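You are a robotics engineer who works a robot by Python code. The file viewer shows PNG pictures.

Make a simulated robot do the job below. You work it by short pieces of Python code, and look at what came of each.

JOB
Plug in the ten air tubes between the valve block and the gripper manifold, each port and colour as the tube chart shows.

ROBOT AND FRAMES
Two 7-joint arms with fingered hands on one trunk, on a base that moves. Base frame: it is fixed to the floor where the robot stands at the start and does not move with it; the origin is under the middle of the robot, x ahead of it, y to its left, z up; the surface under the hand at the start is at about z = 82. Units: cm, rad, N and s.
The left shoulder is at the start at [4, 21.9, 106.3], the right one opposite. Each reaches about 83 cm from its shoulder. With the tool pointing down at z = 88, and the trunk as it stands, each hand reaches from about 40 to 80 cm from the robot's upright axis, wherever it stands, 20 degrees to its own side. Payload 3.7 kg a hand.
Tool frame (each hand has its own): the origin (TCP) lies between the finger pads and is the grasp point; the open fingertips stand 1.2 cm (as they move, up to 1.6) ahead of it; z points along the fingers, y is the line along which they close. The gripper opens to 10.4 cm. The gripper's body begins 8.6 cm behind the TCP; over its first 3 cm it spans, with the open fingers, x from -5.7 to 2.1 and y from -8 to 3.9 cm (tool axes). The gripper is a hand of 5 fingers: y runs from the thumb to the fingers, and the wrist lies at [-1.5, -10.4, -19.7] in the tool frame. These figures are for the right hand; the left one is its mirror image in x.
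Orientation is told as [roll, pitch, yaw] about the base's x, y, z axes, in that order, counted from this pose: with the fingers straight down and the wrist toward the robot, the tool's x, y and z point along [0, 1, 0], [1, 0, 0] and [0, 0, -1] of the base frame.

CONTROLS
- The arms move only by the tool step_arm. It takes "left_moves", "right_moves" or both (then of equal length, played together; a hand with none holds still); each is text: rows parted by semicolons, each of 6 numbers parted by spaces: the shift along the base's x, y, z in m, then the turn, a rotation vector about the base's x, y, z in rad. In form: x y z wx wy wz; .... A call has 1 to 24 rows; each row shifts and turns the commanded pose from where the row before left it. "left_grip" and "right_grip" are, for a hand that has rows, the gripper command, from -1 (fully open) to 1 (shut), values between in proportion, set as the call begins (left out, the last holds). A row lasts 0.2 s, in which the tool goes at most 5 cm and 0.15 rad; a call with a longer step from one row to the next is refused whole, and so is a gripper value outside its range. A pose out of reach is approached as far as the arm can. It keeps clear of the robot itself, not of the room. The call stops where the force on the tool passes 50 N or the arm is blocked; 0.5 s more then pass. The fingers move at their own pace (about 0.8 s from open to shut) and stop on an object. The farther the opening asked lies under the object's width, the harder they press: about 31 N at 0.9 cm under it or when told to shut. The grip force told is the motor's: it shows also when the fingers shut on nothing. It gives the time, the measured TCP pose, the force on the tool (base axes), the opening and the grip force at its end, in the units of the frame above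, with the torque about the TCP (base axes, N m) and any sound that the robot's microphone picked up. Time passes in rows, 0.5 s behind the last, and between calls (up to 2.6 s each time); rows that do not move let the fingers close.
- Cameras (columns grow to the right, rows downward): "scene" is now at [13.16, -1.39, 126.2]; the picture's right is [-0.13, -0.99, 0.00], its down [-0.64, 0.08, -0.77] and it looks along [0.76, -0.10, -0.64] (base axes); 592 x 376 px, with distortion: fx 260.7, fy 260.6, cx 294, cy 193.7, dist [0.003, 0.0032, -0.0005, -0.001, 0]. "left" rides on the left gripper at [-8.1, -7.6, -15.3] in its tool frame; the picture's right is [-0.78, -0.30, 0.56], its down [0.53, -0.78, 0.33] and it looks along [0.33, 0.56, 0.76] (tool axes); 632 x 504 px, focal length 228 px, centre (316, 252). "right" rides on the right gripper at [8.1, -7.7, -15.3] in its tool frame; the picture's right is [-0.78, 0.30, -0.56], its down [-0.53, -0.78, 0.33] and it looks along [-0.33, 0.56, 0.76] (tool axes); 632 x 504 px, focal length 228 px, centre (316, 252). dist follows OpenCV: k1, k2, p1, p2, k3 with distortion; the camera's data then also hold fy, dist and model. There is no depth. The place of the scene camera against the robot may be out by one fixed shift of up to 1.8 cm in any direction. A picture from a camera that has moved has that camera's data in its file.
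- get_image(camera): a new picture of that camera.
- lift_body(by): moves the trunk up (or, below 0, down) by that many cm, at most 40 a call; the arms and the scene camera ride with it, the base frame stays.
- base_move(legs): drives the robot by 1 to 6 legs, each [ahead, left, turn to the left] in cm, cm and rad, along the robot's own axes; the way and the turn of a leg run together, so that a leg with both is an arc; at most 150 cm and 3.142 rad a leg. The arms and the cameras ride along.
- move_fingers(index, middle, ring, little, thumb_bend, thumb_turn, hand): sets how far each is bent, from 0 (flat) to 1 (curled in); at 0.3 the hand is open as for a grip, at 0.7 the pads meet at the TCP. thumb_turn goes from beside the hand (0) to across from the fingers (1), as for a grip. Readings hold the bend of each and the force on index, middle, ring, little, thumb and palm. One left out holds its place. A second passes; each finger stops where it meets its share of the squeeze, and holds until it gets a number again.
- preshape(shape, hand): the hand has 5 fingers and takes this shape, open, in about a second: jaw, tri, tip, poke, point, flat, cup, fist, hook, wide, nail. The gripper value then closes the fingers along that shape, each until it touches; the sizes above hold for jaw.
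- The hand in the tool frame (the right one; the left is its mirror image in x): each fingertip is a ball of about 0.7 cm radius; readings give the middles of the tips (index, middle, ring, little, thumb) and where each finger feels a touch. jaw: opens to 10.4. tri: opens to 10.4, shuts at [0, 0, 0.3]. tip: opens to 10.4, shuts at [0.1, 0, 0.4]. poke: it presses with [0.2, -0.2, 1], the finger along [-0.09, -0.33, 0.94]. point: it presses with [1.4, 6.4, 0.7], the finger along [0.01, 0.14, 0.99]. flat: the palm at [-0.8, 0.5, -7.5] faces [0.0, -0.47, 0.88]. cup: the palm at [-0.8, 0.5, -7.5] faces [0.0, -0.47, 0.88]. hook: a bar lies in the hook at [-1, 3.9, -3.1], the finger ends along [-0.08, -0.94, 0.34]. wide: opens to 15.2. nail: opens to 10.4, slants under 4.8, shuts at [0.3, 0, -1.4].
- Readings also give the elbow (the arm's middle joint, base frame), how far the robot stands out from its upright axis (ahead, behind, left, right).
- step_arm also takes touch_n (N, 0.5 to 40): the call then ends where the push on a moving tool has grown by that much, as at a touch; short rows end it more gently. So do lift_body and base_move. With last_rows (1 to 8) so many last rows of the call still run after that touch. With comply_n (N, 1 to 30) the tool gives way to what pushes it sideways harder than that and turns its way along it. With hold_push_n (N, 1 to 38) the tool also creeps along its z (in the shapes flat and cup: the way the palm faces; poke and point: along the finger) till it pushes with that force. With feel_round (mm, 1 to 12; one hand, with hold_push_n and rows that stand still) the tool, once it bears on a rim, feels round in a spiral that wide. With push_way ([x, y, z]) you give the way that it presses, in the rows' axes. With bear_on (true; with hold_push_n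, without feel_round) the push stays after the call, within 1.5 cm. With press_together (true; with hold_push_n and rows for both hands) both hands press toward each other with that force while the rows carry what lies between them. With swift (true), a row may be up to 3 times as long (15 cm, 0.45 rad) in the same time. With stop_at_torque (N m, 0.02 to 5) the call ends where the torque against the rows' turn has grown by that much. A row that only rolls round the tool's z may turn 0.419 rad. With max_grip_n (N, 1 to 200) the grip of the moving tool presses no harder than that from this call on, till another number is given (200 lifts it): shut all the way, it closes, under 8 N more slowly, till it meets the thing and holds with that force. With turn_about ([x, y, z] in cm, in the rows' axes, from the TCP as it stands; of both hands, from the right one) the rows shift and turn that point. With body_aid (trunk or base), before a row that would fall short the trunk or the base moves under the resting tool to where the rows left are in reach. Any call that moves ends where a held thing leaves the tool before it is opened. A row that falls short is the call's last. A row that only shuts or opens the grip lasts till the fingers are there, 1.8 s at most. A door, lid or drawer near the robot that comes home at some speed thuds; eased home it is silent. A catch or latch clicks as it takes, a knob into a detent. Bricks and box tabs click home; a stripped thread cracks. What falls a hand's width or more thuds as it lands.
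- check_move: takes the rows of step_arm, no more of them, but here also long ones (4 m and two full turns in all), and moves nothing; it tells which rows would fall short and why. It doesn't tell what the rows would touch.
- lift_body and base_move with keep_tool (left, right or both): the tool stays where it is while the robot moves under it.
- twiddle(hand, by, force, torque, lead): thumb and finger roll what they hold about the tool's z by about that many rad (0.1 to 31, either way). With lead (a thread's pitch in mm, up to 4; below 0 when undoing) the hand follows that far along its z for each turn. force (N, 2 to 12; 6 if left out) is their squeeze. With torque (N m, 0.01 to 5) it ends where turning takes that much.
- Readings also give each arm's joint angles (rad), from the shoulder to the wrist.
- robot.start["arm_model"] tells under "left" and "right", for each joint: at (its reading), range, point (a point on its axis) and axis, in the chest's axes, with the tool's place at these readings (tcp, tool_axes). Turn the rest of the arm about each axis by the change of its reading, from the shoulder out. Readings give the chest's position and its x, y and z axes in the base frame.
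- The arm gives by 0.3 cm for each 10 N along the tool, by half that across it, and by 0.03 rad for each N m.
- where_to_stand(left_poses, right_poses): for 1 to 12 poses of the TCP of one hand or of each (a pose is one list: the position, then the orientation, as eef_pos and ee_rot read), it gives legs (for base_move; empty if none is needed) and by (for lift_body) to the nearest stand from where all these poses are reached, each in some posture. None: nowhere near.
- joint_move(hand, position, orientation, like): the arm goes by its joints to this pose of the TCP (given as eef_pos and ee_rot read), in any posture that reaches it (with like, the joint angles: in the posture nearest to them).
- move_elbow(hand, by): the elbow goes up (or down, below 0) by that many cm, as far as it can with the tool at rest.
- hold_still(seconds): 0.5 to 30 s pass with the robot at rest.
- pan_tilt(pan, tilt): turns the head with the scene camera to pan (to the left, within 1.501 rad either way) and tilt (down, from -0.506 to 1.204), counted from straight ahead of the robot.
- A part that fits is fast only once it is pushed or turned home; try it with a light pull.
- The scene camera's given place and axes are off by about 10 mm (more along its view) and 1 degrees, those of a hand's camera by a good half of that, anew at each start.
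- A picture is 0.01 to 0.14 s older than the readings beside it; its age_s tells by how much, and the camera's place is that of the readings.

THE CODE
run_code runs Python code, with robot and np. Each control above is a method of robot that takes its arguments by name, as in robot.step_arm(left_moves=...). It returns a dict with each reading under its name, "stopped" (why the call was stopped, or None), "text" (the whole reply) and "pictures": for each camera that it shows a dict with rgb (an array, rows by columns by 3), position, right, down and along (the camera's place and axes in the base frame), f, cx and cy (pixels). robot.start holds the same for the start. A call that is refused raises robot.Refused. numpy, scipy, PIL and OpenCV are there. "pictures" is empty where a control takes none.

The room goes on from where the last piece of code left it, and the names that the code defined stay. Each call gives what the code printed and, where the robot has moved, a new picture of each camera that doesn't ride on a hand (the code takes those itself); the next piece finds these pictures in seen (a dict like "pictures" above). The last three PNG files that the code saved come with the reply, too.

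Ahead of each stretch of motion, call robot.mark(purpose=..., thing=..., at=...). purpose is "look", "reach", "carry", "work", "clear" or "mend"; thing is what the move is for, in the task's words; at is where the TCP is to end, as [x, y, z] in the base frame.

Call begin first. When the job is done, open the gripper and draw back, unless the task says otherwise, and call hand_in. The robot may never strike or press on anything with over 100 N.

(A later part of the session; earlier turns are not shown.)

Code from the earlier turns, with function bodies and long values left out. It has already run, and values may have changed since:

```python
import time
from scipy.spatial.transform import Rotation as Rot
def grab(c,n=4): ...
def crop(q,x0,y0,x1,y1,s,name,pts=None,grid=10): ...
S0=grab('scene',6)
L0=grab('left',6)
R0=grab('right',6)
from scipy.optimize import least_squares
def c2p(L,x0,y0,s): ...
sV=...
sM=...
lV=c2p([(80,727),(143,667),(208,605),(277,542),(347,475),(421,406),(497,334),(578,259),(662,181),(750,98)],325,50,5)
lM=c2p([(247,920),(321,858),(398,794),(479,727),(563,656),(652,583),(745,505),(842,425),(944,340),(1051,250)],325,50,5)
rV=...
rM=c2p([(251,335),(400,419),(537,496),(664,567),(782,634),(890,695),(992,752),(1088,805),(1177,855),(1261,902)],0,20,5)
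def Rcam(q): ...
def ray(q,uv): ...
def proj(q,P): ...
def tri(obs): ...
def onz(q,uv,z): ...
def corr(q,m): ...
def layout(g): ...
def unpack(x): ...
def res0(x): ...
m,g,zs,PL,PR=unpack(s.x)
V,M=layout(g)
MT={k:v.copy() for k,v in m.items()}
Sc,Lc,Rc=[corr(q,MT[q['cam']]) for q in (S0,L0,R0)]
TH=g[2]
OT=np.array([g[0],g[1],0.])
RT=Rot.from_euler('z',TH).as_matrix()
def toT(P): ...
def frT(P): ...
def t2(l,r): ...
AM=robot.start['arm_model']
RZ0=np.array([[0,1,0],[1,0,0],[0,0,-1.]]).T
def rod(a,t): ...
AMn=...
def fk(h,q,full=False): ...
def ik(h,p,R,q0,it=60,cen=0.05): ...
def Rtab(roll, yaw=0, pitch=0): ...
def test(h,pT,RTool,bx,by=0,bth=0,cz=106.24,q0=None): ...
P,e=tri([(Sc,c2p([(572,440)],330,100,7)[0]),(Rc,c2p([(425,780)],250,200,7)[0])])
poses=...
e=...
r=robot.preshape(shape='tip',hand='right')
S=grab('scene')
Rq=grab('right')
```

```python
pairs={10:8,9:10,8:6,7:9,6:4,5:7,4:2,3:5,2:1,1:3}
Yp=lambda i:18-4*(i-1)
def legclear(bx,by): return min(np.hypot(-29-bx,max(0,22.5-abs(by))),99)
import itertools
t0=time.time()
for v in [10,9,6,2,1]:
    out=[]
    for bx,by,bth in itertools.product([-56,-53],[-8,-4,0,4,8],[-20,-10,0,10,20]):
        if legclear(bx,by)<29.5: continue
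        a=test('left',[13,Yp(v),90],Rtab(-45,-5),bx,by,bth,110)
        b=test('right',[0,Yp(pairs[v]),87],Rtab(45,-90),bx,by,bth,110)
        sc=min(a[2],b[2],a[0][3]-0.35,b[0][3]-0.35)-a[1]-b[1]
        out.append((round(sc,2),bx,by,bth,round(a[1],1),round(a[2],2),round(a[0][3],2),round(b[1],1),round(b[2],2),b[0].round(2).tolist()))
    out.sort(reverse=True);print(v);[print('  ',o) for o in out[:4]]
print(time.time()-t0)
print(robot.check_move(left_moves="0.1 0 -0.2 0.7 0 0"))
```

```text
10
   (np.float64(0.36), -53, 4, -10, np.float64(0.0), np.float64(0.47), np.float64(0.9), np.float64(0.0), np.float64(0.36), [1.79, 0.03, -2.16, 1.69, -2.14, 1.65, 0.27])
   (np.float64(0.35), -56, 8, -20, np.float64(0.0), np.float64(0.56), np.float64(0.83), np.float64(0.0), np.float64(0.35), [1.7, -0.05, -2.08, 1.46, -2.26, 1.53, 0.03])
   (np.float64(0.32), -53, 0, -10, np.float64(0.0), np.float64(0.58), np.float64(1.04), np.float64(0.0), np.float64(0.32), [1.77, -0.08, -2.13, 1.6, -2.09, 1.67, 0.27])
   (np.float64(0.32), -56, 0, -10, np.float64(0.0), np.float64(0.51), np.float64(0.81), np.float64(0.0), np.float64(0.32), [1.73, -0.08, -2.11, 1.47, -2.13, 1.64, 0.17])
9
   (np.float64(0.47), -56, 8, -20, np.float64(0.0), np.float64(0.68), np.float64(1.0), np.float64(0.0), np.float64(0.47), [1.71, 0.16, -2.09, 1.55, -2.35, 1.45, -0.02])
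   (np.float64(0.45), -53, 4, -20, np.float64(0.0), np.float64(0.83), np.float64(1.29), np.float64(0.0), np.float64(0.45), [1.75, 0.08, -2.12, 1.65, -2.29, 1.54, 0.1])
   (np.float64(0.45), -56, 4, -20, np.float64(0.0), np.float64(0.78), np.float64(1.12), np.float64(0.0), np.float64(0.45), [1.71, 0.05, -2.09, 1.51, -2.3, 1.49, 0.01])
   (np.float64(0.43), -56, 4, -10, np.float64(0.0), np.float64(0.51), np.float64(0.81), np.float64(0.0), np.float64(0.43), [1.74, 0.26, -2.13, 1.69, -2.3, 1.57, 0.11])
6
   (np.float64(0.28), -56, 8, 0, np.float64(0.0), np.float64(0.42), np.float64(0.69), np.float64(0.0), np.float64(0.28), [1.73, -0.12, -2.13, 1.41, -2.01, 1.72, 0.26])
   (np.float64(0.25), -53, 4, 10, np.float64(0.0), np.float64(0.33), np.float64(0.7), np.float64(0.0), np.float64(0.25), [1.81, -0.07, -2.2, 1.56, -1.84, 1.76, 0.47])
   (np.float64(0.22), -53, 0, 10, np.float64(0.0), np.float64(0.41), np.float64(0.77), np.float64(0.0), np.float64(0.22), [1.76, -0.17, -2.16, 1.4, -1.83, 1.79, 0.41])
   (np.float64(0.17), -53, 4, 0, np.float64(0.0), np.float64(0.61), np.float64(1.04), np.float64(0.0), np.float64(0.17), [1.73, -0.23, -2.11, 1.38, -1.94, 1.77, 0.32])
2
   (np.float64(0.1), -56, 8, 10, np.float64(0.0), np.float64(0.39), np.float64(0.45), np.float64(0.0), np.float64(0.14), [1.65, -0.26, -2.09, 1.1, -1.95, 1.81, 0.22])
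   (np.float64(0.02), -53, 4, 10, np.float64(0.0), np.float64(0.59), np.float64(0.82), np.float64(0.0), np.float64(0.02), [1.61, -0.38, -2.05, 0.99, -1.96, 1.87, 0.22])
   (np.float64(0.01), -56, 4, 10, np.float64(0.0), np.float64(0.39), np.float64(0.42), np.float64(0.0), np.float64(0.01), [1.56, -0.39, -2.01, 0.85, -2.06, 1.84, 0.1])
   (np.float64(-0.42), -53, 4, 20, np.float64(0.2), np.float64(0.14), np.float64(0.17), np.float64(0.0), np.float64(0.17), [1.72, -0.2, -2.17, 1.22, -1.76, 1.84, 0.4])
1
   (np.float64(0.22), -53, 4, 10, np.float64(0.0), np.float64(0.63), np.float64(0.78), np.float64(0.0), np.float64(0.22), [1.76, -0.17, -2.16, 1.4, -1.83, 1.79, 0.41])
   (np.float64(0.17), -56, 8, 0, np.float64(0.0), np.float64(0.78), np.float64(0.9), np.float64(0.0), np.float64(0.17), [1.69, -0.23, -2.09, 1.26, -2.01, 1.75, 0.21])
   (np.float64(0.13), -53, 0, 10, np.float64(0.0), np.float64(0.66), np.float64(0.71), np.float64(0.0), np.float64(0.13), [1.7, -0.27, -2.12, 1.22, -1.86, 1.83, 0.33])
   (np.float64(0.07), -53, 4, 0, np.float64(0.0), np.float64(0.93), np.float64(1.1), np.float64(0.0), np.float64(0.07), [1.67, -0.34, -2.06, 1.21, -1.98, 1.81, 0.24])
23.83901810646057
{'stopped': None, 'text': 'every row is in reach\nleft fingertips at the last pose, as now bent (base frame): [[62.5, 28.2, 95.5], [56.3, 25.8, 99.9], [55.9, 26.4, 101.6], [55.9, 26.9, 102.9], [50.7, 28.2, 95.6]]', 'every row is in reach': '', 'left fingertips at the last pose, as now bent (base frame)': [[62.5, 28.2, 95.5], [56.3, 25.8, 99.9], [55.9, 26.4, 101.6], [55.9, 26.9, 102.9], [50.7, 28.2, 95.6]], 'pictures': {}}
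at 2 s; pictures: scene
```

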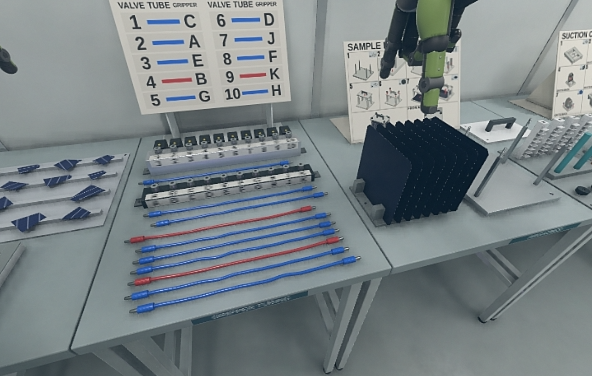

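```python
VIEWS=[dict(q=S0,V=sV,M=sM),dict(q=L0,V=lV,M=lM),dict(q=R0,V=rV,M=rM)]
robot.mark(purpose="reach",thing="air tube between the blocks",at=[float(v) for v in frT([6.3,21.2,83.2])])
r=robot.lift_body(by=4);print(r['stopped'])
r=robot.base_move(legs=[[14.5,1.0,0]]);print(r['stopped'])
r=robot.pan_tilt(pan=0.1,tilt=0.8);print(r['text']);RD=r
S=grab('scene');Lq=grab('left');Rq=grab('right')
def full(q,name,pts=None,s=2): return crop(q,0,0,q['rgb'].shape[1],q['rgb'].shape[0],s,name,pts,grid=25)
for q,n in [(S,'a.png'),(Lq,'b.png'),(Rq,'c.png')]:
    qq=corr(q,MT[q['cam']]);full(q,n,proj(qq,np.vstack([V,M])))
```

```text
None
None
time_s: 6.1
left_eef_pos: [61.47, 29.2, 119.57]
left_ee_rot: [-0.002, 0.002, 0.0]
left_contact_force: [0.0, -0.4, -0.1]
left_torque: [-0.02, 0.0, 0.0]
left_opening: 10.4
left_grip_force: 0.1
left_shape: tip
left_bend: [0.3, 0.93, 0.95, 0.96, 0.3, 0.97]
left_finger forces: [0.0, 0.0, 0.1, 0.0, 0.0, 0.0]
left_fingertips: [[-0.05, 5.82, 0.17], [0.86, -0.4, -4.72], [2.46, -0.69, -5.58], [3.67, -0.79, -6.17], [0.04, -6.0, 0.13]]
left_joint angles: [1.789, 0.831, -0.81, 1.66, 1.3, -2.014, 0.656]
left_elbow: [40.3, 45.49, 116.45]
right_eef_pos: [60.06, -18.03, 118.37]
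right_ee_rot: [0.0, 0.002, 0.001]
right_contact_force: [-0.2, -0.8, 0.0]
right_torque: [-0.01, -0.01, -0.04]
right_opening: 10.4
right_grip_force: 0.1
right_shape: tip
right_bend: [0.3, 0.93, 0.95, 0.96, 0.3, 0.97]
right_finger forces: [0.0, 0.0, 0.1, 0.1, 0.0, 0.1]
right_fingertips: [[0.07, 5.87, 0.2], [-0.86, -0.41, -4.7], [-2.53, -0.67, -5.47], [-3.65, -0.79, -6.14], [-0.06, -6.04, 0.22]]
right_joint angles: [1.845, 0.693, -0.925, 1.777, -1.791, 2.011, -2.201]
right_elbow: [42.57, -39.88, 118.2]
trunk travel left (down, up): [-33.9, 13.2]
robot x, y, heading: [14.21, 1.0, -0.004]
stands out: [53.6, 37.9, 52.3, 48.7]
chest position: [14.78, 1.19, 110.1]
chest axes: [[1.0, 0.0, -0.0019], [0.0, 1.0, -0.0003], [0.0019, 0.0003, 1.0]]
head pan, tilt: [0.098, 0.798]
at 6 s; pictures: scene, a.png, b.png, c.png
```

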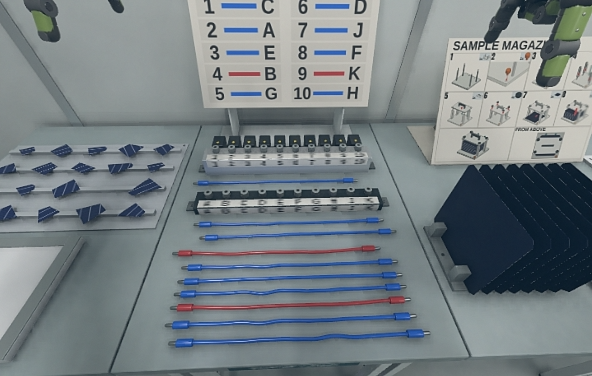

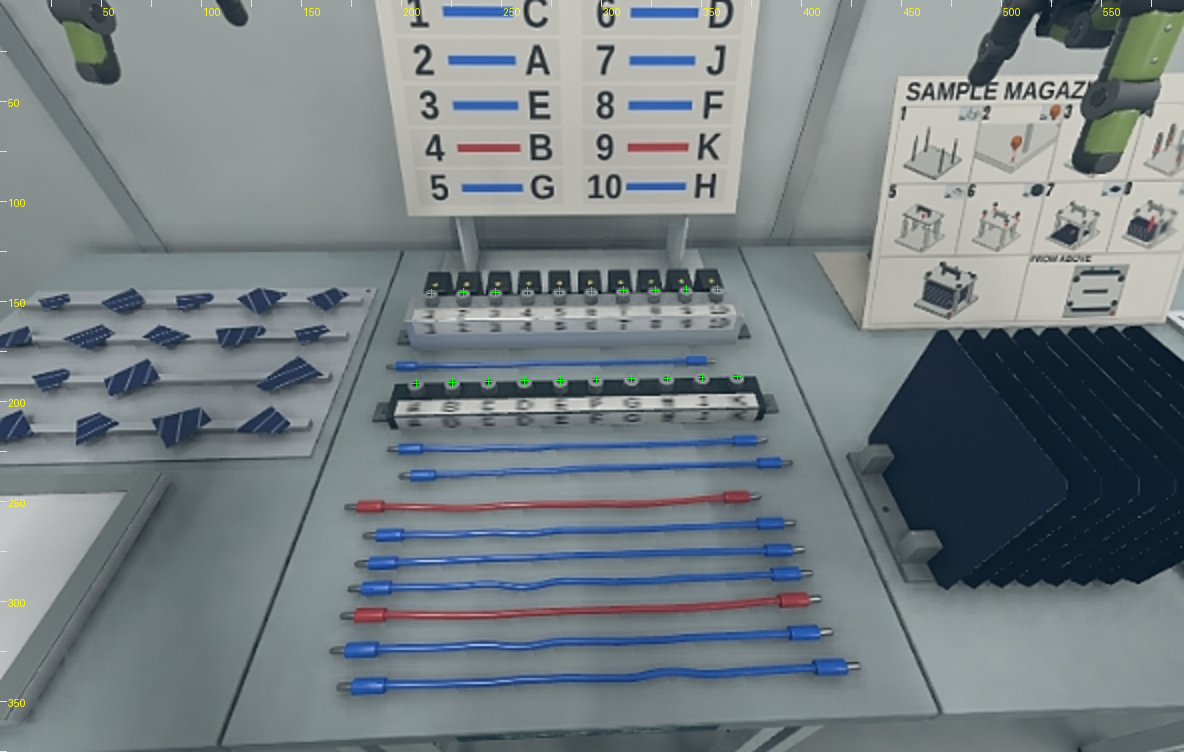

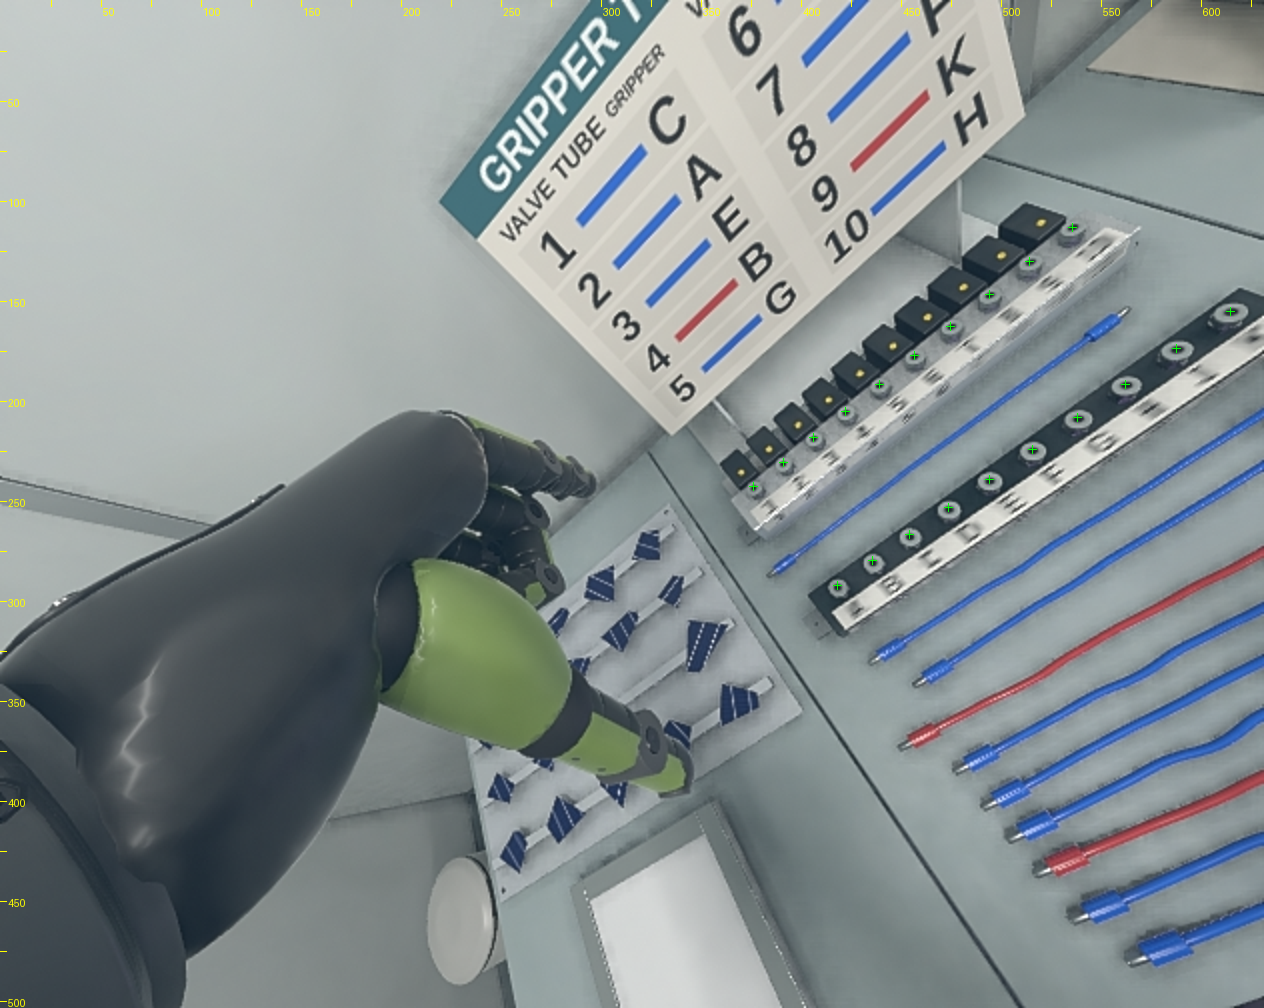

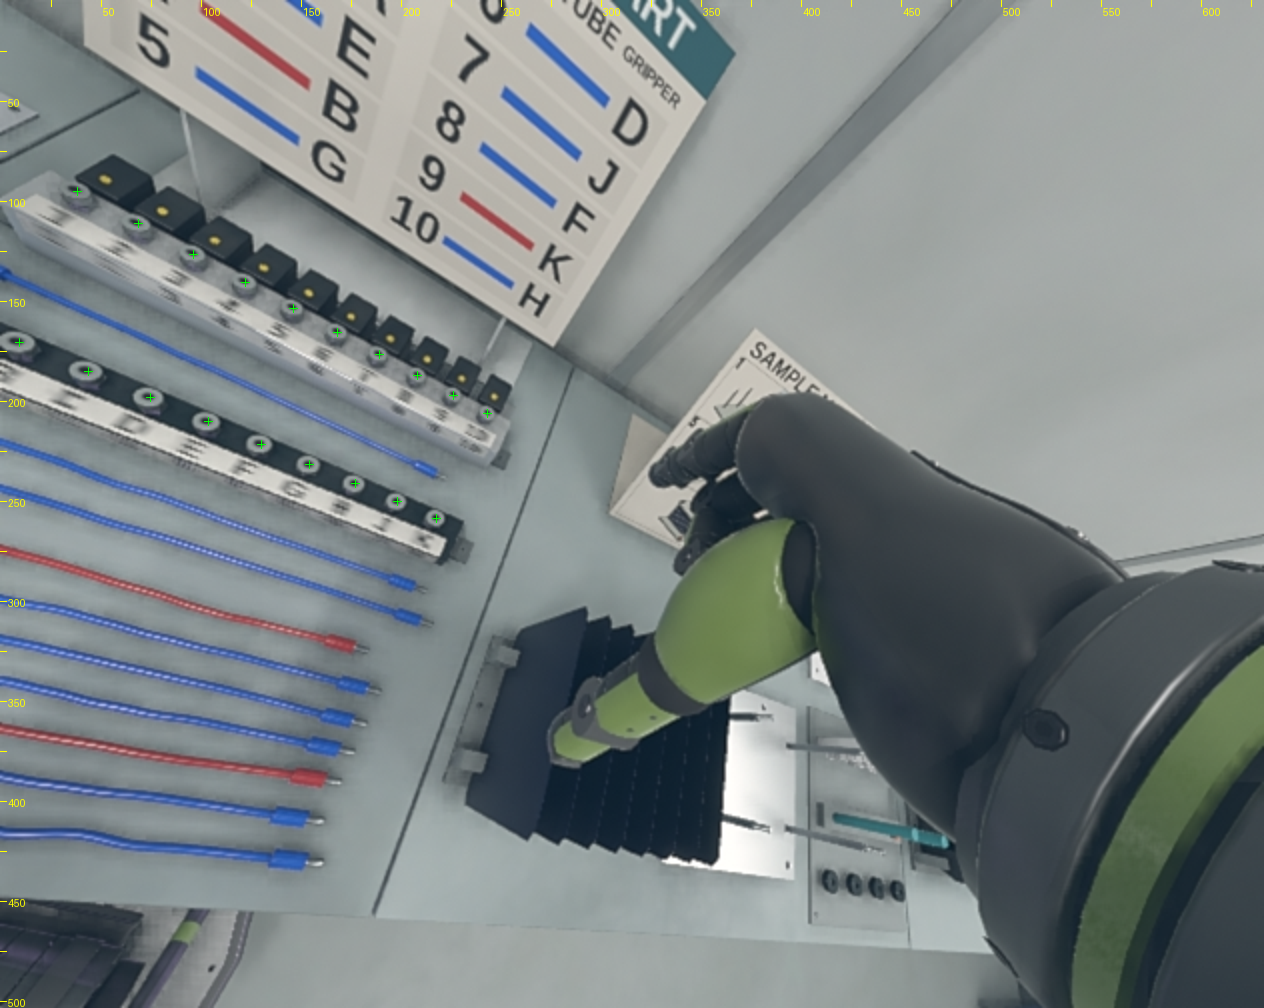

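```python
from scipy.interpolate import PchipInterpolator
from scipy.spatial.transform import RotationSpline, Slerp
ZT=82.12
LOG=[]
def pose(h,r=None):
    r=r or RD
    R=Rot.from_euler('xyz',r[h+'_ee_rot']).as_matrix()@RZ0
    return toT(r[h+'_eef_pos']),RT.T@R
def rpy(R): return Rot.from_matrix(R@RZ0.T).as_euler('xyz',degrees=True)
def gv(op): return float(np.clip(1-2*op/10.4,-1,1))
def path(start,wps,vmax=3.5,wmax=0.125,n=None,ease=True):
    """start,wps: (p,R) in table frame -> function of s in 0..1, and rows needed"""
    P=np.array([start[0]]+[w[0] for w in wps],float);Rs=Rot.from_matrix(np.array([start[1]]+[w[1] for w in wps]))
    dl=np.maximum(np.linalg.norm(np.diff(P,axis=0),axis=1)/vmax,(Rs[1:]*Rs[:-1].inv()).magnitude()/wmax)+1e-3
    t=np.r_[0,np.cumsum(dl)];T=t[-1];t=t/T
    fp=PchipInterpolator(t,P); fr=Slerp(t,Rs)
    ss=np.linspace(0,1,200);pp=fp(ss);rr=fr(ss)
    c=np.r_[0,np.cumsum(np.maximum(np.linalg.norm(np.diff(pp,axis=0),axis=1)/vmax,(rr[1:]*rr[:-1].inv()).magnitude()/wmax)+1e-7)]
    def f(u):
        s=np.clip(np.interp(u*c[-1],c,ss),0,1);return fp(s),fr(s).as_matrix()
    return f,c[-1]
def prof(n,ease):
    w=np.ones(n)
    if ease and n>=3:
        w[0]=0.5;w[-1]=0.4
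        if n>=6: w[1]=0.85;w[-2]=0.75
    return np.r_[0,np.cumsum(w)]/w.sum()
def plan(left=None,right=None,vmax=3.5,wmax=0.125,ease=True,n=None,start=None):
    fs={};need=0
    for h,w in (('left',left),('right',right)):
        if w is not None:
            f,c=path(start[h] if start and h in start else pose(h),w,vmax,wmax);fs[h]=f;need=max(need,c)
    if n is None:
        n=max(1,int(np.ceil(need)))
        while np.diff(prof(n,ease)).max()*need>1.0001: n+=1
    u=prof(n,ease)
    return {h:[f(x) for x in u] for h,f in fs.items()}
def rows(seq):
    out=[]
    for (p0,R0_),(p1,R1_) in zip(seq[:-1],seq[1:]):
        d=RT@(np.asarray(p1)-p0)/100;w=RT@Rot.from_matrix(R1_@R0_.T).as_rotvec()
        out.append(' '.join('%.5f'%v for v in np.r_[d,w]))
    return out
def brief(r):
    s='t=%.1f stopped=%s'%(r['time_s'],r['stopped'])
    for h in ('left','right'):
        p,R=pose(h,r);s+='\n  %s p%s rpy%s F%s T%s op%.2f gf%.1f ff%s elb%s'%(h[0],p,np.round(rpy(R),1),np.round(np.array(r[h+'_contact_force'])@RT,1),np.array(r[h+'_torque'])@RT,r[h+'_opening'],r[h+'_grip_force'],r[h+'_finger forces'],np.round(toT(r[h+'_elbow'])))
    known=set(robot.start.keys())
    ex={k:v for k,v in r.items() if k not in known}
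    if ex: s+='\n  '+str(ex)
    return s
def run(pl,hold=0,show=True,**kw):
    global RD
    R_={h:rows(s)+['0 0 0 0 0 0']*hold for h,s in pl.items()}
    n=len(next(iter(R_.values())))
    k=int(np.ceil(n/24));m=int(np.ceil(n/k))
    for i in range(0,n,m):
        r=robot.step_arm(**{h+'_moves':';'.join(v[i:i+m]) for h,v in R_.items()},**kw)
        RD=r;LOG.append(r['text'])
        if r['stopped']: break
    if show: print(brief(r))
    return r
def chk(pl):
    R_={h:rows(s) for h,s in pl.items()}
    n=len(next(iter(R_.values())))
    if n>24:
        idx=np.unique(np.round(np.linspace(0,n,25)).astype(int));R_={h:rows([s[i] for i in idx]) for h,s in pl.items()}
    t=robot.check_move(**{h+'_moves':';'.join(v) for h,v in R_.items()})['text']
    return n,' | '.join(l for l in t.split('\n') if 'fingertips' not in l)
def spheres(h,op=1.2):
    g_=op/2+0.7
    S_=[(0.1,g_,.35,.7),(.3,g_*.8+1.1,-1.3,.8),(.6,2.7+g_*.35,-3.6,.85),(.9,3,-5.8,.9),(1.2,2.8,-8,1.3),
       (0,-g_,.3,.75),(0,-g_*.9-1.3,-1.5,1.0),(0,-3.3-g_*.3,-4.3,1.2),(0,-3.5,-7,1.8),(0,-3,-9.5,2.0),
       (-.9,.5,-2.9,.8),(-.9,3,-3.3,.85),(-2.6,0,-3.7,.8),(-2.7,2.8,-3.7,.8),(-3.9,0,-4.5,.75),(-4.3,2.2,-4.8,.75),(-3,2.6,-8,1.2),(-4.6,2,-8.5,1.2),
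       (0,0,-11,2.4),(-3.3,0,-11,2.5),(-1.5,-4,-13,3.8),(-1.5,-7,-15.2,4.6),(-1.5,-10.4,-19.7,5.3),(8.4,-8.2,-16,2.8)]
    S_=np.array(S_)
    if h=='left': S_[:,0]*=-1
    return S_
SN=['itip','idip','ipip','iprox','imcp','ttip','tip2','tmp','tb1','tb2','mdip','mpip','rdip','rpip','ldip','lpip','rmcp','lmcp','palm','palm2','base','flange','wrist','cam','fa1','fa2','fa3','elbow']
BOX={'valve':([10,-21,0],[14.5,21,87.1]),'vports':([12.2,-19,0],[13.9,19,88.5]),'sol':([14.8,-19.6,0],[19,19.6,87.9]),'man':([-3.3,-21,0],[1.5,21,84.5]),'mports':([-.8,-19,0],[.8,19,85.9]),
     'chart':([21.3,-22,93],[40,22,130]),'stack':([-24.5,-50,0],[-5,-30.5,100]),'stackfoot':([-23,-50,0],[-7,-28,87]),'table':([-33,-100,0],[40,100,ZT]),'solar':([-8,29,0],[25,70,84.5])}
def world_sph(h,ps,op,elbow=None):
    S_=spheres(h,op);c=ps[0]+S_[:,:3]@ps[1].T;r=S_[:,3]
    if elbow is not None:
        w=c[22];c=np.vstack([c]+[w+(elbow-w)*f for f in (.25,.5,.75,1)]);r=np.r_[r,5,5,5.3,6]
    return c,r
def chest():
    return toT(RD['chest position']),RT.T@np.array(RD['chest axes']).T
def clear(pl,op=2.2,top=6,verbose=True,ch=None,q0=None):
    cp,cR=ch or chest();n=len(next(iter(pl.values())));best={};q={h:np.array(RD[h+'_joint angles']) for h in ('left','right')}
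    if q0: q.update(q0)
    worst={h:(0,9) for h in q}
    for i in range(n):
        W={}
        for h in ('left','right'):
            ps=pl[h][i] if h in pl else pose(h)
            q[h],e,mg,pts=ik(h,cR.T@(ps[0]-cp),cR.T@ps[1],q[h],it=14)
            worst[h]=(max(worst[h][0],e),min(worst[h][1],mg))
            W[h]=world_sph(h,ps,op,cp+cR@pts[3])
            if h not in pl: continue
            c,r=W[h]
            for b,(lo,hi) in BOX.items():
                d=np.linalg.norm(np.maximum(0,np.maximum(lo-c,c-hi)),axis=1)-r
                if b=='table': d[[0,5]]=9
                j=d.argmin();k=(h[0],b)
                if k not in best or d[j]<best[k][0]: best[k]=(round(float(d[j]),1),SN[j],i)
        D=np.linalg.norm(W['left'][0][:,None]-W['right'][0][None],axis=2)-W['left'][1][:,None]-W['right'][1][None]
        a,b=np.unravel_index(D.argmin(),D.shape)
        if 'LR' not in best or D[a,b]<best['LR'][0]: best['LR']=(round(float(D[a,b]),1),SN[a]+'/'+SN[b],i)
    if verbose: print('rows',n-1,sorted([(v,k) for k,v in best.items()],key=lambda t:t[0][0])[:top],'LR',best['LR'],{h:np.round(v,2) for h,v in worst.items()})
    return best,q
PIN=np.array([0,0,0.33])   # pinch point in the tool frame
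def at(p,R): return (np.asarray(p,float)-R@PIN,R)
for roll,pit in [(45,0),(40,0),(40,-6),(35,-6),(35,-10)]:
    for dx in (0,-.6):
        ps=at([6.27+dx,21.1,ZT+0.8],Rtab(roll,0,pit))
        print(roll,pit,dx,end=' ');clear({'left':[ps]*3},op=2.0,top=4)
```

```text
45 0 0 rows 2 [((-0.4, 'ipip', 2), ('l', 'valve')), ((0.1, 'cam', 2), ('l', 'mports')), ((0.7, 'tmp', 0), ('l', 'man')), ((0.9, 'idip', 0), ('l', 'table'))] LR (32.4, 'wrist/itip', 0) {'left': array([0. , 0.3]), 'right': array([0. , 0.3])}
45 0 -0.6 rows 2 [((-0.1, 'tmp', 2), ('l', 'mports')), ((0.2, 'ipip', 2), ('l', 'valve')), ((0.3, 'tip2', 0), ('l', 'man')), ((0.9, 'idip', 0), ('l', 'table'))] LR (32.3, 'wrist/itip', 0) {'left': array([0.  , 0.29]), 'right': array([0. , 0.3])}
40 0 0 rows 2 [((-0.4, 'ipip', 2), ('l', 'valve')), ((0.6, 'tmp', 2), ('l', 'mports')), ((0.9, 'tip2', 0), ('l', 'man')), ((1.1, 'idip', 2), ('l', 'table'))] LR (33.1, 'wrist/itip', 2) {'left': array([0.  , 0.34]), 'right': array([0. , 0.3])}
40 0 -0.6 rows 2 [((0.0, 'tmp', 0), ('l', 'mports')), ((0.2, 'ipip', 2), ('l', 'valve')), ((0.3, 'tip2', 0), ('l', 'man')), ((1.1, 'idip', 2), ('l', 'table'))] LR (33.0, 'wrist/itip', 2) {'left': array([0.  , 0.33]), 'right': array([0. , 0.3])}
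40 -6 0 rows 2 [((-0.1, 'ipip', 2), ('l', 'valve')), ((0.1, 'tmp', 0), ('l', 'mports')), ((0.5, 'tmp', 2), ('l', 'man')), ((0.9, 'tip2', 2), ('l', 'table'))] LR (33.4, 'wrist/itip', 2) {'left': array([0.  , 0.33]), 'right': array([0. , 0.3])}
40 -6 -0.6 rows 2 [((-0.5, 'tmp', 0), ('l', 'mports')), ((0.2, 'tip2', 0), ('l', 'man')), ((0.5, 'ipip', 2), ('l', 'valve')), ((0.9, 'tip2', 2), ('l', 'table'))] LR (33.3, 'wrist/itip', 0) {'left': array([0.  , 0.31]), 'right': array([0. , 0.3])}
35 -6 0 rows 2 [((-0.1, 'ipip', 0), ('l', 'valve')), ((0.1, 'tmp', 0), ('l', 'mports')), ((0.7, 'tmp', 2), ('l', 'man')), ((1.0, 'tip2', 2), ('l', 'table'))] LR (34.2, 'wrist/itip', 2) {'left': array([0.  , 0.38]), 'right': array([0. , 0.3])}
35 -6 -0.6 rows 2 [((-0.4, 'tmp', 2), ('l', 'mports')), ((0.2, 'tip2', 2), ('l', 'man')), ((0.5, 'ipip', 0), ('l', 'valve')), ((1.0, 'tip2', 2), ('l', 'table'))] LR (34.1, 'wrist/itip', 0) {'left': array([0.  , 0.36]), 'right': array([0. , 0.3])}
35 -10 0 rows 2 [((-0.1, 'tmp', 2), ('l', 'mports')), ((0.1, 'ipip', 0), ('l', 'valve')), ((0.3, 'tmp', 0), ('l', 'man')), ((0.8, 'tip2', 2), ('l', 'table'))] LR (34.5, 'wrist/itip', 2) {'left': array([0.  , 0.37]), 'right': array([0. , 0.3])}
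35 -10 -0.6 rows 2 [((-0.7, 'tmp', 2), ('l', 'mports')), ((0.1, 'tip2', 0), ('l', 'man')), ((0.7, 'ipip', 0), ('l', 'valve')), ((0.8, 'tip2', 2), ('l', 'table'))] LR (34.4, 'wrist/itip', 0) {'left': array([0.  , 0.36]), 'right': array([0. , 0.3])}
at 6 s; pictures: none, as the robot has not moved
```

```python
VQ=[S,Lq,Rq]
pl=plan(left=[at([3,22,99],Rtab(30)),at([6.0,21.1,89.0],Rtab(40))],right=[at([2,-17.5,103],Rtab(-7)),at([6.0,-15.2,92],Rtab(-12))])
clear(pl);print(chk(pl))
robot.mark(purpose="reach",thing="air tube between the blocks",at=[float(v) for v in frT([6.3,21.2,83.0])])
r=run(pl,left_grip=gv(2.2),right_grip=gv(2.2))
print('target',pl['left'][-1][0],pl['right'][-1][0])
def look(n=3):
    global S,Lq,Rq
    S=grab('scene',n);Lq=grab('left',n);Rq=grab('right',n)
    for q in (S,Lq,Rq): q['RD']=RD
look();VQ+=[S,Lq,Rq]
full(S,'a.png',s=3);full(Lq,'b.png');full(Rq,'c.png');print(r['left_fingertips'],r['right_fingertips'],r['left_joint angles'],r['right_joint angles'])
```

```text
rows 12 [((2.2, 'itip', 12), ('l', 'valve')), ((3.3, 'idip', 12), ('l', 'vports')), ((4.1, 'tip2', 12), ('l', 'mports')), ((4.5, 'ttip', 12), ('l', 'man')), ((4.6, 'itip', 12), ('r', 'valve')), ((4.9, 'itip', 12), ('r', 'vports'))] LR (5.1, 'wrist/cam', 12) {'left': array([0.  , 0.25]), 'right': array([0. , 0.3])}
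(12, 'every row is in reach')
t=9.6 stopped=None
  l p[ 5.73 20.7  89.45] rpy[40.  -0.2  0. ] F[0.4 0.6 0.7] T[ 0.01 -0.02  0.05] op1.99 gf0.1 ff[0.0, 0.0, 0.0, 0.0, 0.0, 0.0] elb[-19.  35. 109.]
  r p[  5.85 -15.04  92.56] rpy[-11.7   0.1   0.1] F[ 0.4 -0.6  0.3] T[ 0.01 -0.04  0.  ] op1.76 gf0.0 ff[0.1, 0.1, 0.1, 0.0, 0.0, 0.0] elb[-24. -34. 110.]
  {"left joints allow a turn about the tool's z of": [2.094, -1.571], "right joints allow a turn about the tool's z of": [1.396, -0.524]}
target [ 6.   20.89 89.25] [  6.   -15.13  92.32]
[[-0.01, 1.87, 0.37], [0.86, -0.4, -4.72], [2.47, -0.74, -5.43], [3.57, -0.77, -6.16], [0.02, -1.89, 0.43]] [[0.01, 1.73, 0.42], [-0.8, -0.43, -4.72], [-2.53, -0.67, -5.47], [-3.65, -0.79, -6.14], [-0.18, -1.72, 0.3]] [1.534, 0.614, -1.658, 1.618, 0.653, -1.721, 0.883] [1.578, 0.34, -1.501, 1.372, -2.203, 1.379, -2.274]
at 10 s; pictures: scene, a.png, b.png, c.png
```

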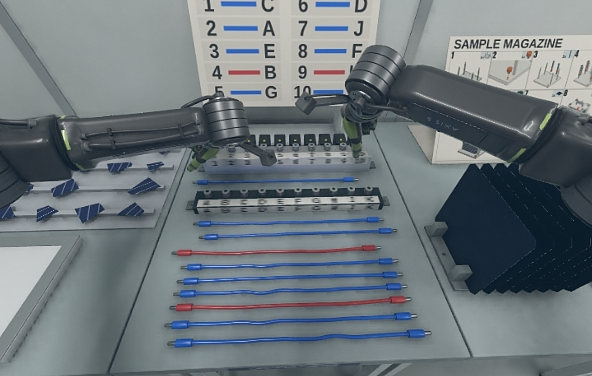

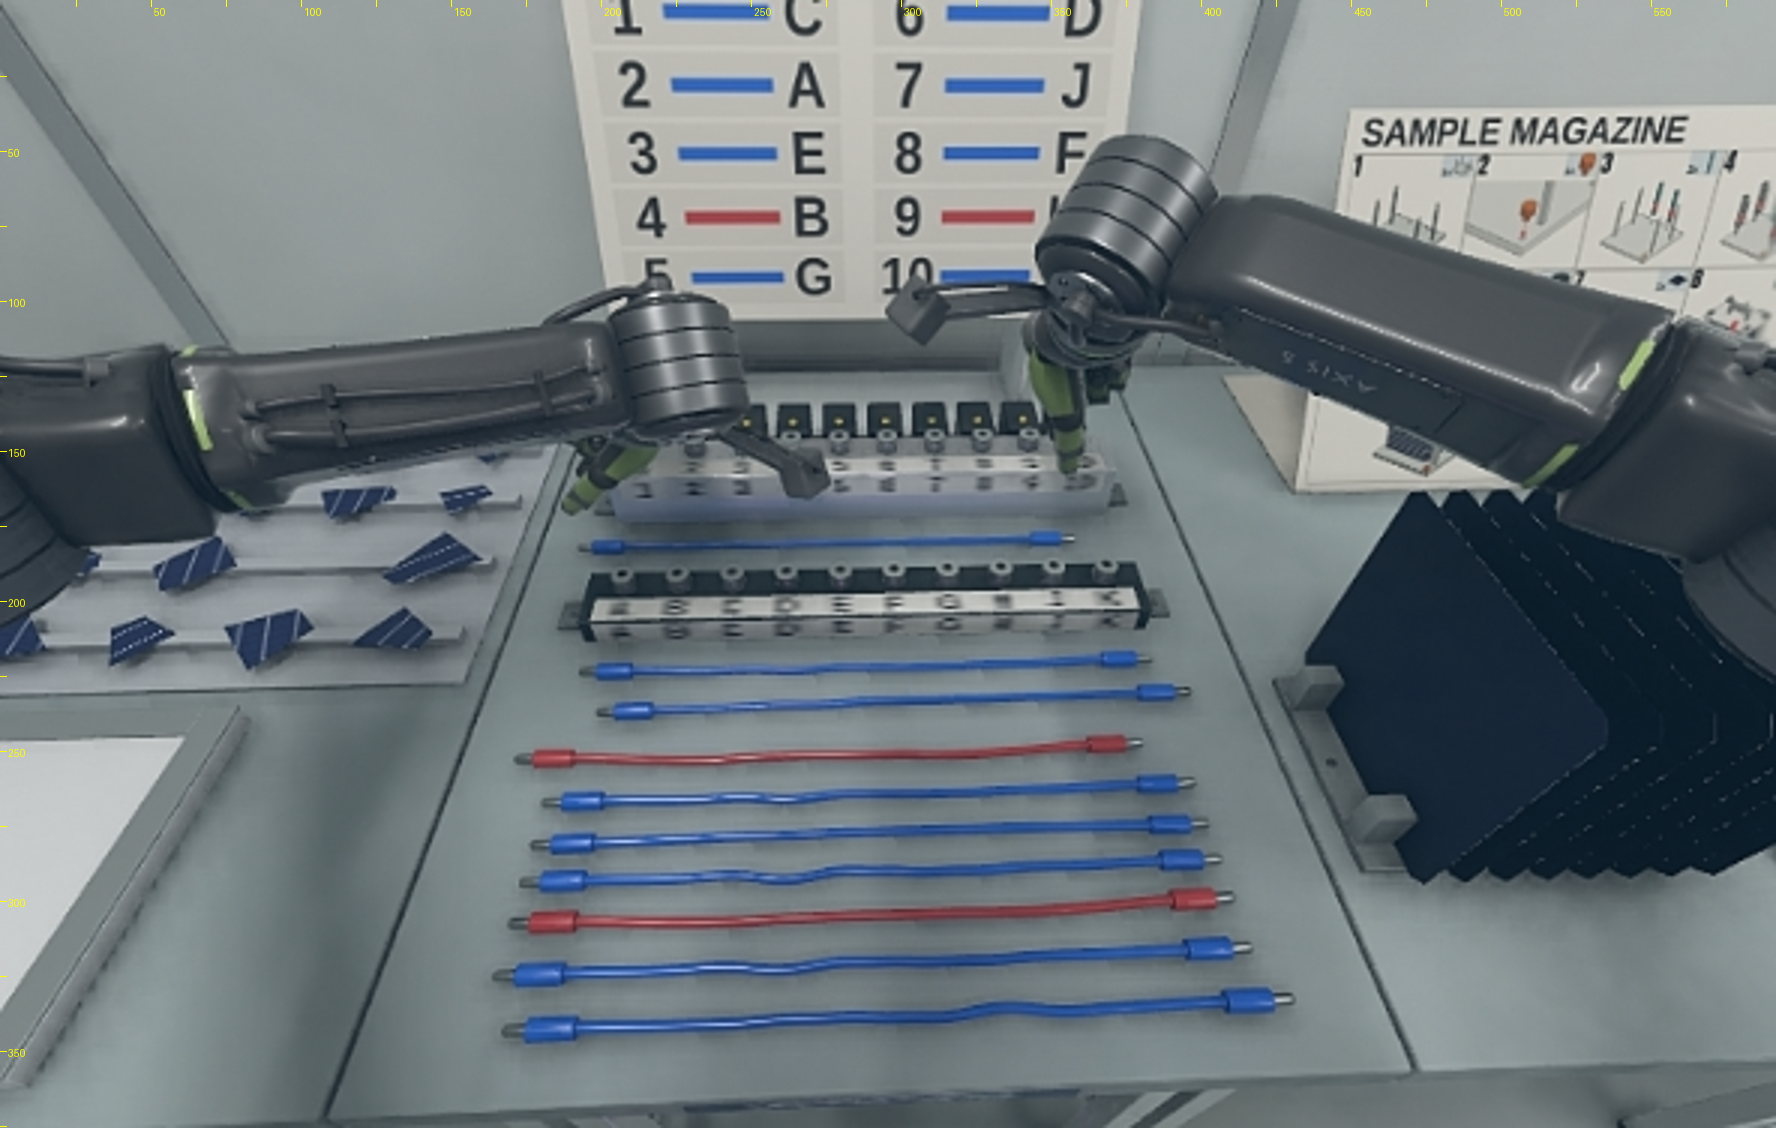

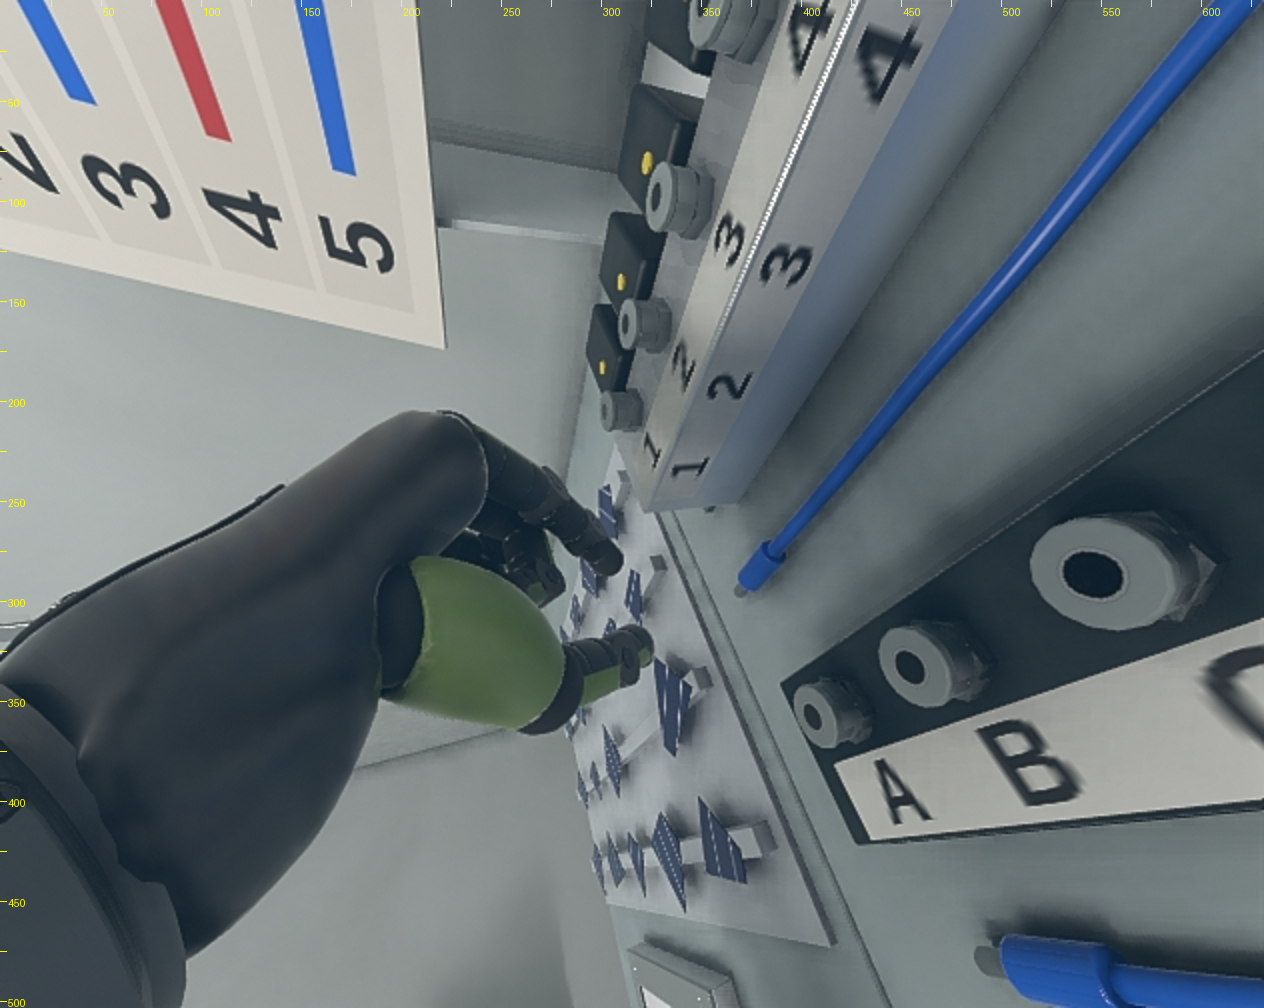

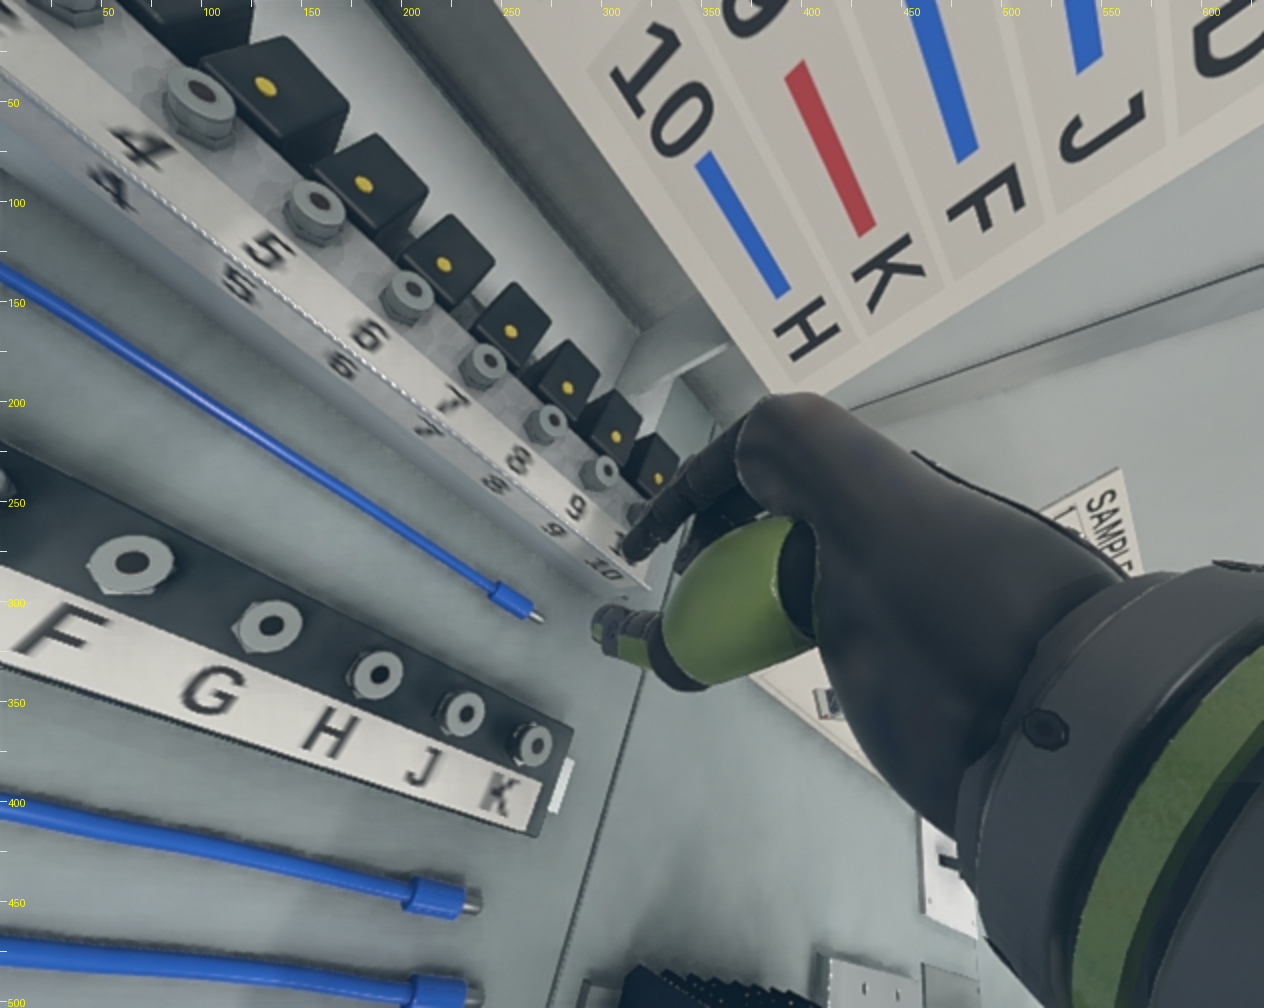

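```python
from scipy.ndimage import map_coordinates, gaussian_filter
from scipy.optimize import minimize
def gray(q):
    if 'gray' not in q: q['gray']=q['rgb'].astype(np.float32).mean(2)
    return q['gray']
def samp(img,uv): return map_coordinates(img,[uv[:,1],uv[:,0]],order=1,mode='nearest')
_g=np.mgrid[-.66:.661:.06,-.66:.661:.06].reshape(2,-1).T;_g=_g[np.hypot(*_g.T)<.66];_r=np.hypot(*_g.T)
def find_port(qq,P,rad=0.35):
    H,W=qq['rgb'].shape[:2];c=(P-qq['position'])@Rcam(qq)
    if c[2]<3: return None
    uv=proj(qq,P)[0]
    if not(8<uv[0]<W-8 and 8<uv[1]<H-8): return None
    img=gray(qq);px=c[2]/qq['f'];tm=1/(1+np.exp(-(_r-.33)/max(.03,.5*px)));tm=tm-tm.mean();tm/=np.linalg.norm(tm)
    def sc(d,ret=False):
        v=samp(img,proj(qq,P+np.c_[_g+d,np.zeros(len(_g))]));v0=v-v.mean();n=v0@tm/(np.linalg.norm(v0)+1e-6)
        return (n,v[_r>.45].mean()-v[_r<.2].mean()) if ret else -n
    gr=[np.array([a,b]) for a in np.arange(-rad,rad+.01,.12) for b in np.arange(-rad,rad+.01,.12)]
    d0=min(gr,key=sc);o=minimize(sc,d0,method='Nelder-Mead',options=dict(xatol=.003,fatol=1e-4,initial_simplex=[d0,d0+[.05,0],d0+[0,.05]]))
    n,ct=sc(o.x,True)
    if n<0.8 or ct<20 or np.hypot(*o.x)>rad*1.6: return None
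    return proj(qq,P+np.r_[o.x,0])[0],n
def find_led(qq,P):
    H,W=qq['rgb'].shape[:2];c=(P-qq['position'])@Rcam(qq)
    if c[2]<3: return None
    uv=proj(qq,P)[0];k=int(max(4,0.9*qq['f']/c[2]));u,v=int(round(uv[0])),int(round(uv[1]))
    if not(k<u<W-k-1 and k<v<H-k-1): return None
    p=qq['rgb'][v-k:v+k+1,u-k:u+k+1].astype(float);y=(p[...,0]+p[...,1])/2-p[...,2];y=y-np.median(y)
    if y.max()<25: return None
    w=np.clip(y-.35*y.max(),0,None);yy,xx=np.mgrid[-k:k+1,-k:k+1]
    cu,cv=(w*xx).sum()/w.sum(),(w*yy).sum()/w.sum()
    if np.sqrt((w*((xx-cu)**2+(yy-cv)**2)).sum()/w.sum())>max(1.6,.3*qq['f']/c[2]): return None
    return np.array([u+cu,v+cv]),1
G=np.r_[g,3.15,-0.7]  # layout + LED offset, height
def feats(G):
    V,M=layout(G[:8]);n=np.array([np.cos(G[2]),np.sin(G[2]),0]);return np.vstack([V,M,V+n*G[8]+[0,0,G[9]]])
def detect(q,rad=0.35,skip=()):
    qq=corr(q,MT[q['cam']]);F=feats(G);o={}
    for i,P in enumerate(F):
        if i in skip: continue
        d=find_port(qq,P,rad) if i<20 else find_led(qq,P)
        if d: o[i]=d[0]
    q['obs']=o;return o
ALLV=[S0,L0,R0]+VQ
for q in ALLV: detect(q,.5);print(q['cam'],len(q['obs']),end='; ')
from scipy.sparse import lil_matrix
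def BA(views,sp=0.05,sr=0.0015,verbose=True):
    global G,MT
    views=[q for q in views if len(q['obs'])>=2];nv=len(views)
    def un(x): return dict(scene=x[0:6],left=x[6:12],right=x[12:18]),x[18:28],x[28:].reshape(nv,6)
    ids=[np.array(list(q['obs'].keys())) for q in views];uvs=[np.array(list(q['obs'].values())) for q in views]
    def f(x):
        m,G_,e=un(x);F=feats(G_);r=[]
        for q,ee,i,uv in zip(views,e,ids,uvs):
            qq=corr(q,m[q['cam']]+ee);dep=((F[i]-qq['position'])@qq['along'])
            sg=np.hypot(0.25,0.02*qq['f']/dep)[:,None]
            d=((proj(qq,F[i])-uv)/sg).ravel();r.append(np.sign(d)*np.sqrt(2*(np.sqrt(1+d*d)-1)));r.append(ee/np.r_[[sp]*3,[sr]*3])
        r+=[m['scene']/np.array([1,1,1.3,.012,.012,.012]),m['left']/np.array([.4,.4,.6,.007,.007,.007]),m['right']/np.array([.4,.4,.6,.007,.007,.007])]
        return np.concatenate(r)
    x0=np.r_[MT['scene'],MT['left'],MT['right'],G,np.concatenate([q.get('e',np.zeros(6)) for q in views])]
    s=least_squares(f,x0,x_scale='jac',max_nfev=15);m,G,e=un(s.x);MT={k:v.copy() for k,v in m.items()}
    sd=np.sqrt(np.diag(np.linalg.inv(s.jac.T@s.jac)))
    for q,ee in zip(views,e): q['e']=ee
    if verbose:
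        for k,v in MT.items(): print(k,v[:3],np.degrees(v[3:]))
        print('G',np.round(G,3).tolist(),'sd',np.round(sd[18:28],3).tolist(),'mount sd',sd[6:9],np.degrees(sd[9:12]))
        for q,ee,i,uv in zip(views,e,ids,uvs):
            d=proj(corr(q,MT[q['cam']]+ee),feats(G)[i])-uv;print('  ',q['cam'],len(i),'rms %.2f'%np.sqrt((d**2).mean()),ee[:3],np.degrees(ee[3:]))
print();BA(ALLV)
crop(Lq,250,230,400,350,9,'a.png',proj(corr(Lq,MT['left']),frT(world_sph('left',pose('left'),2.3)[0][:12])))
full(Rq,'b.png',list(Rq['obs'].values()));full(Lq,'c.png',list(Lq['obs'].values()))
```

```text
scene 18; left 30; right 30; scene 30; left 30; right 29; scene 24; left 6; right 18; 
scene [-0.31 -0.06  1.71] [-0.82  0.41 -0.47]
left [ 0.4  -0.05  1.01] [-0.59 -0.07  0.29]
right [ 0.09  0.55 -0.21] [0.35 0.03 0.03]
G [68.743, 7.177, 0.137, 3.991, 86.021, 12.982, 0.0, 88.609, 2.996, -0.729] sd [0.259, 0.126, 0.002, 0.006, 0.129, 0.024, 0.011, 0.132, 0.017, 0.017] mount sd [0.15 0.23 0.15] [0.11 0.1  0.12]
   scene 18 rms 0.08 [-0.02 -0.01  0.01] [ 0.01 -0.05  0.01]
   left 30 rms 0.06 [-0.02  0.02 -0.04] [-0.01 -0.01 -0.01]
   right 30 rms 0.04 [-0.01 -0.02 -0.02] [ 0.06 -0.02  0.05]
   scene 30 rms 0.05 [ 0.01  0.01 -0.02] [-0.01  0.02  0.01]
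   left 30 rms 0.05 [ 0.03 -0.02  0.02] [-0.02  0.    0.02]
   right 29 rms 0.04 [0.01 0.03 0.02] [-0.05  0.01 -0.03]
   scene 24 rms 0.17 [0.01 0.   0.  ] [-0.01  0.04 -0.02]
   left 6 rms 0.07 [-0.   -0.01  0.02] [0.   0.01 0.  ]
   right 18 rms 0.06 [ 0.   -0.01 -0.  ] [ 0.01  0.01 -0.02]
at 10 s; pictures: a.png, b.png, c.png
```

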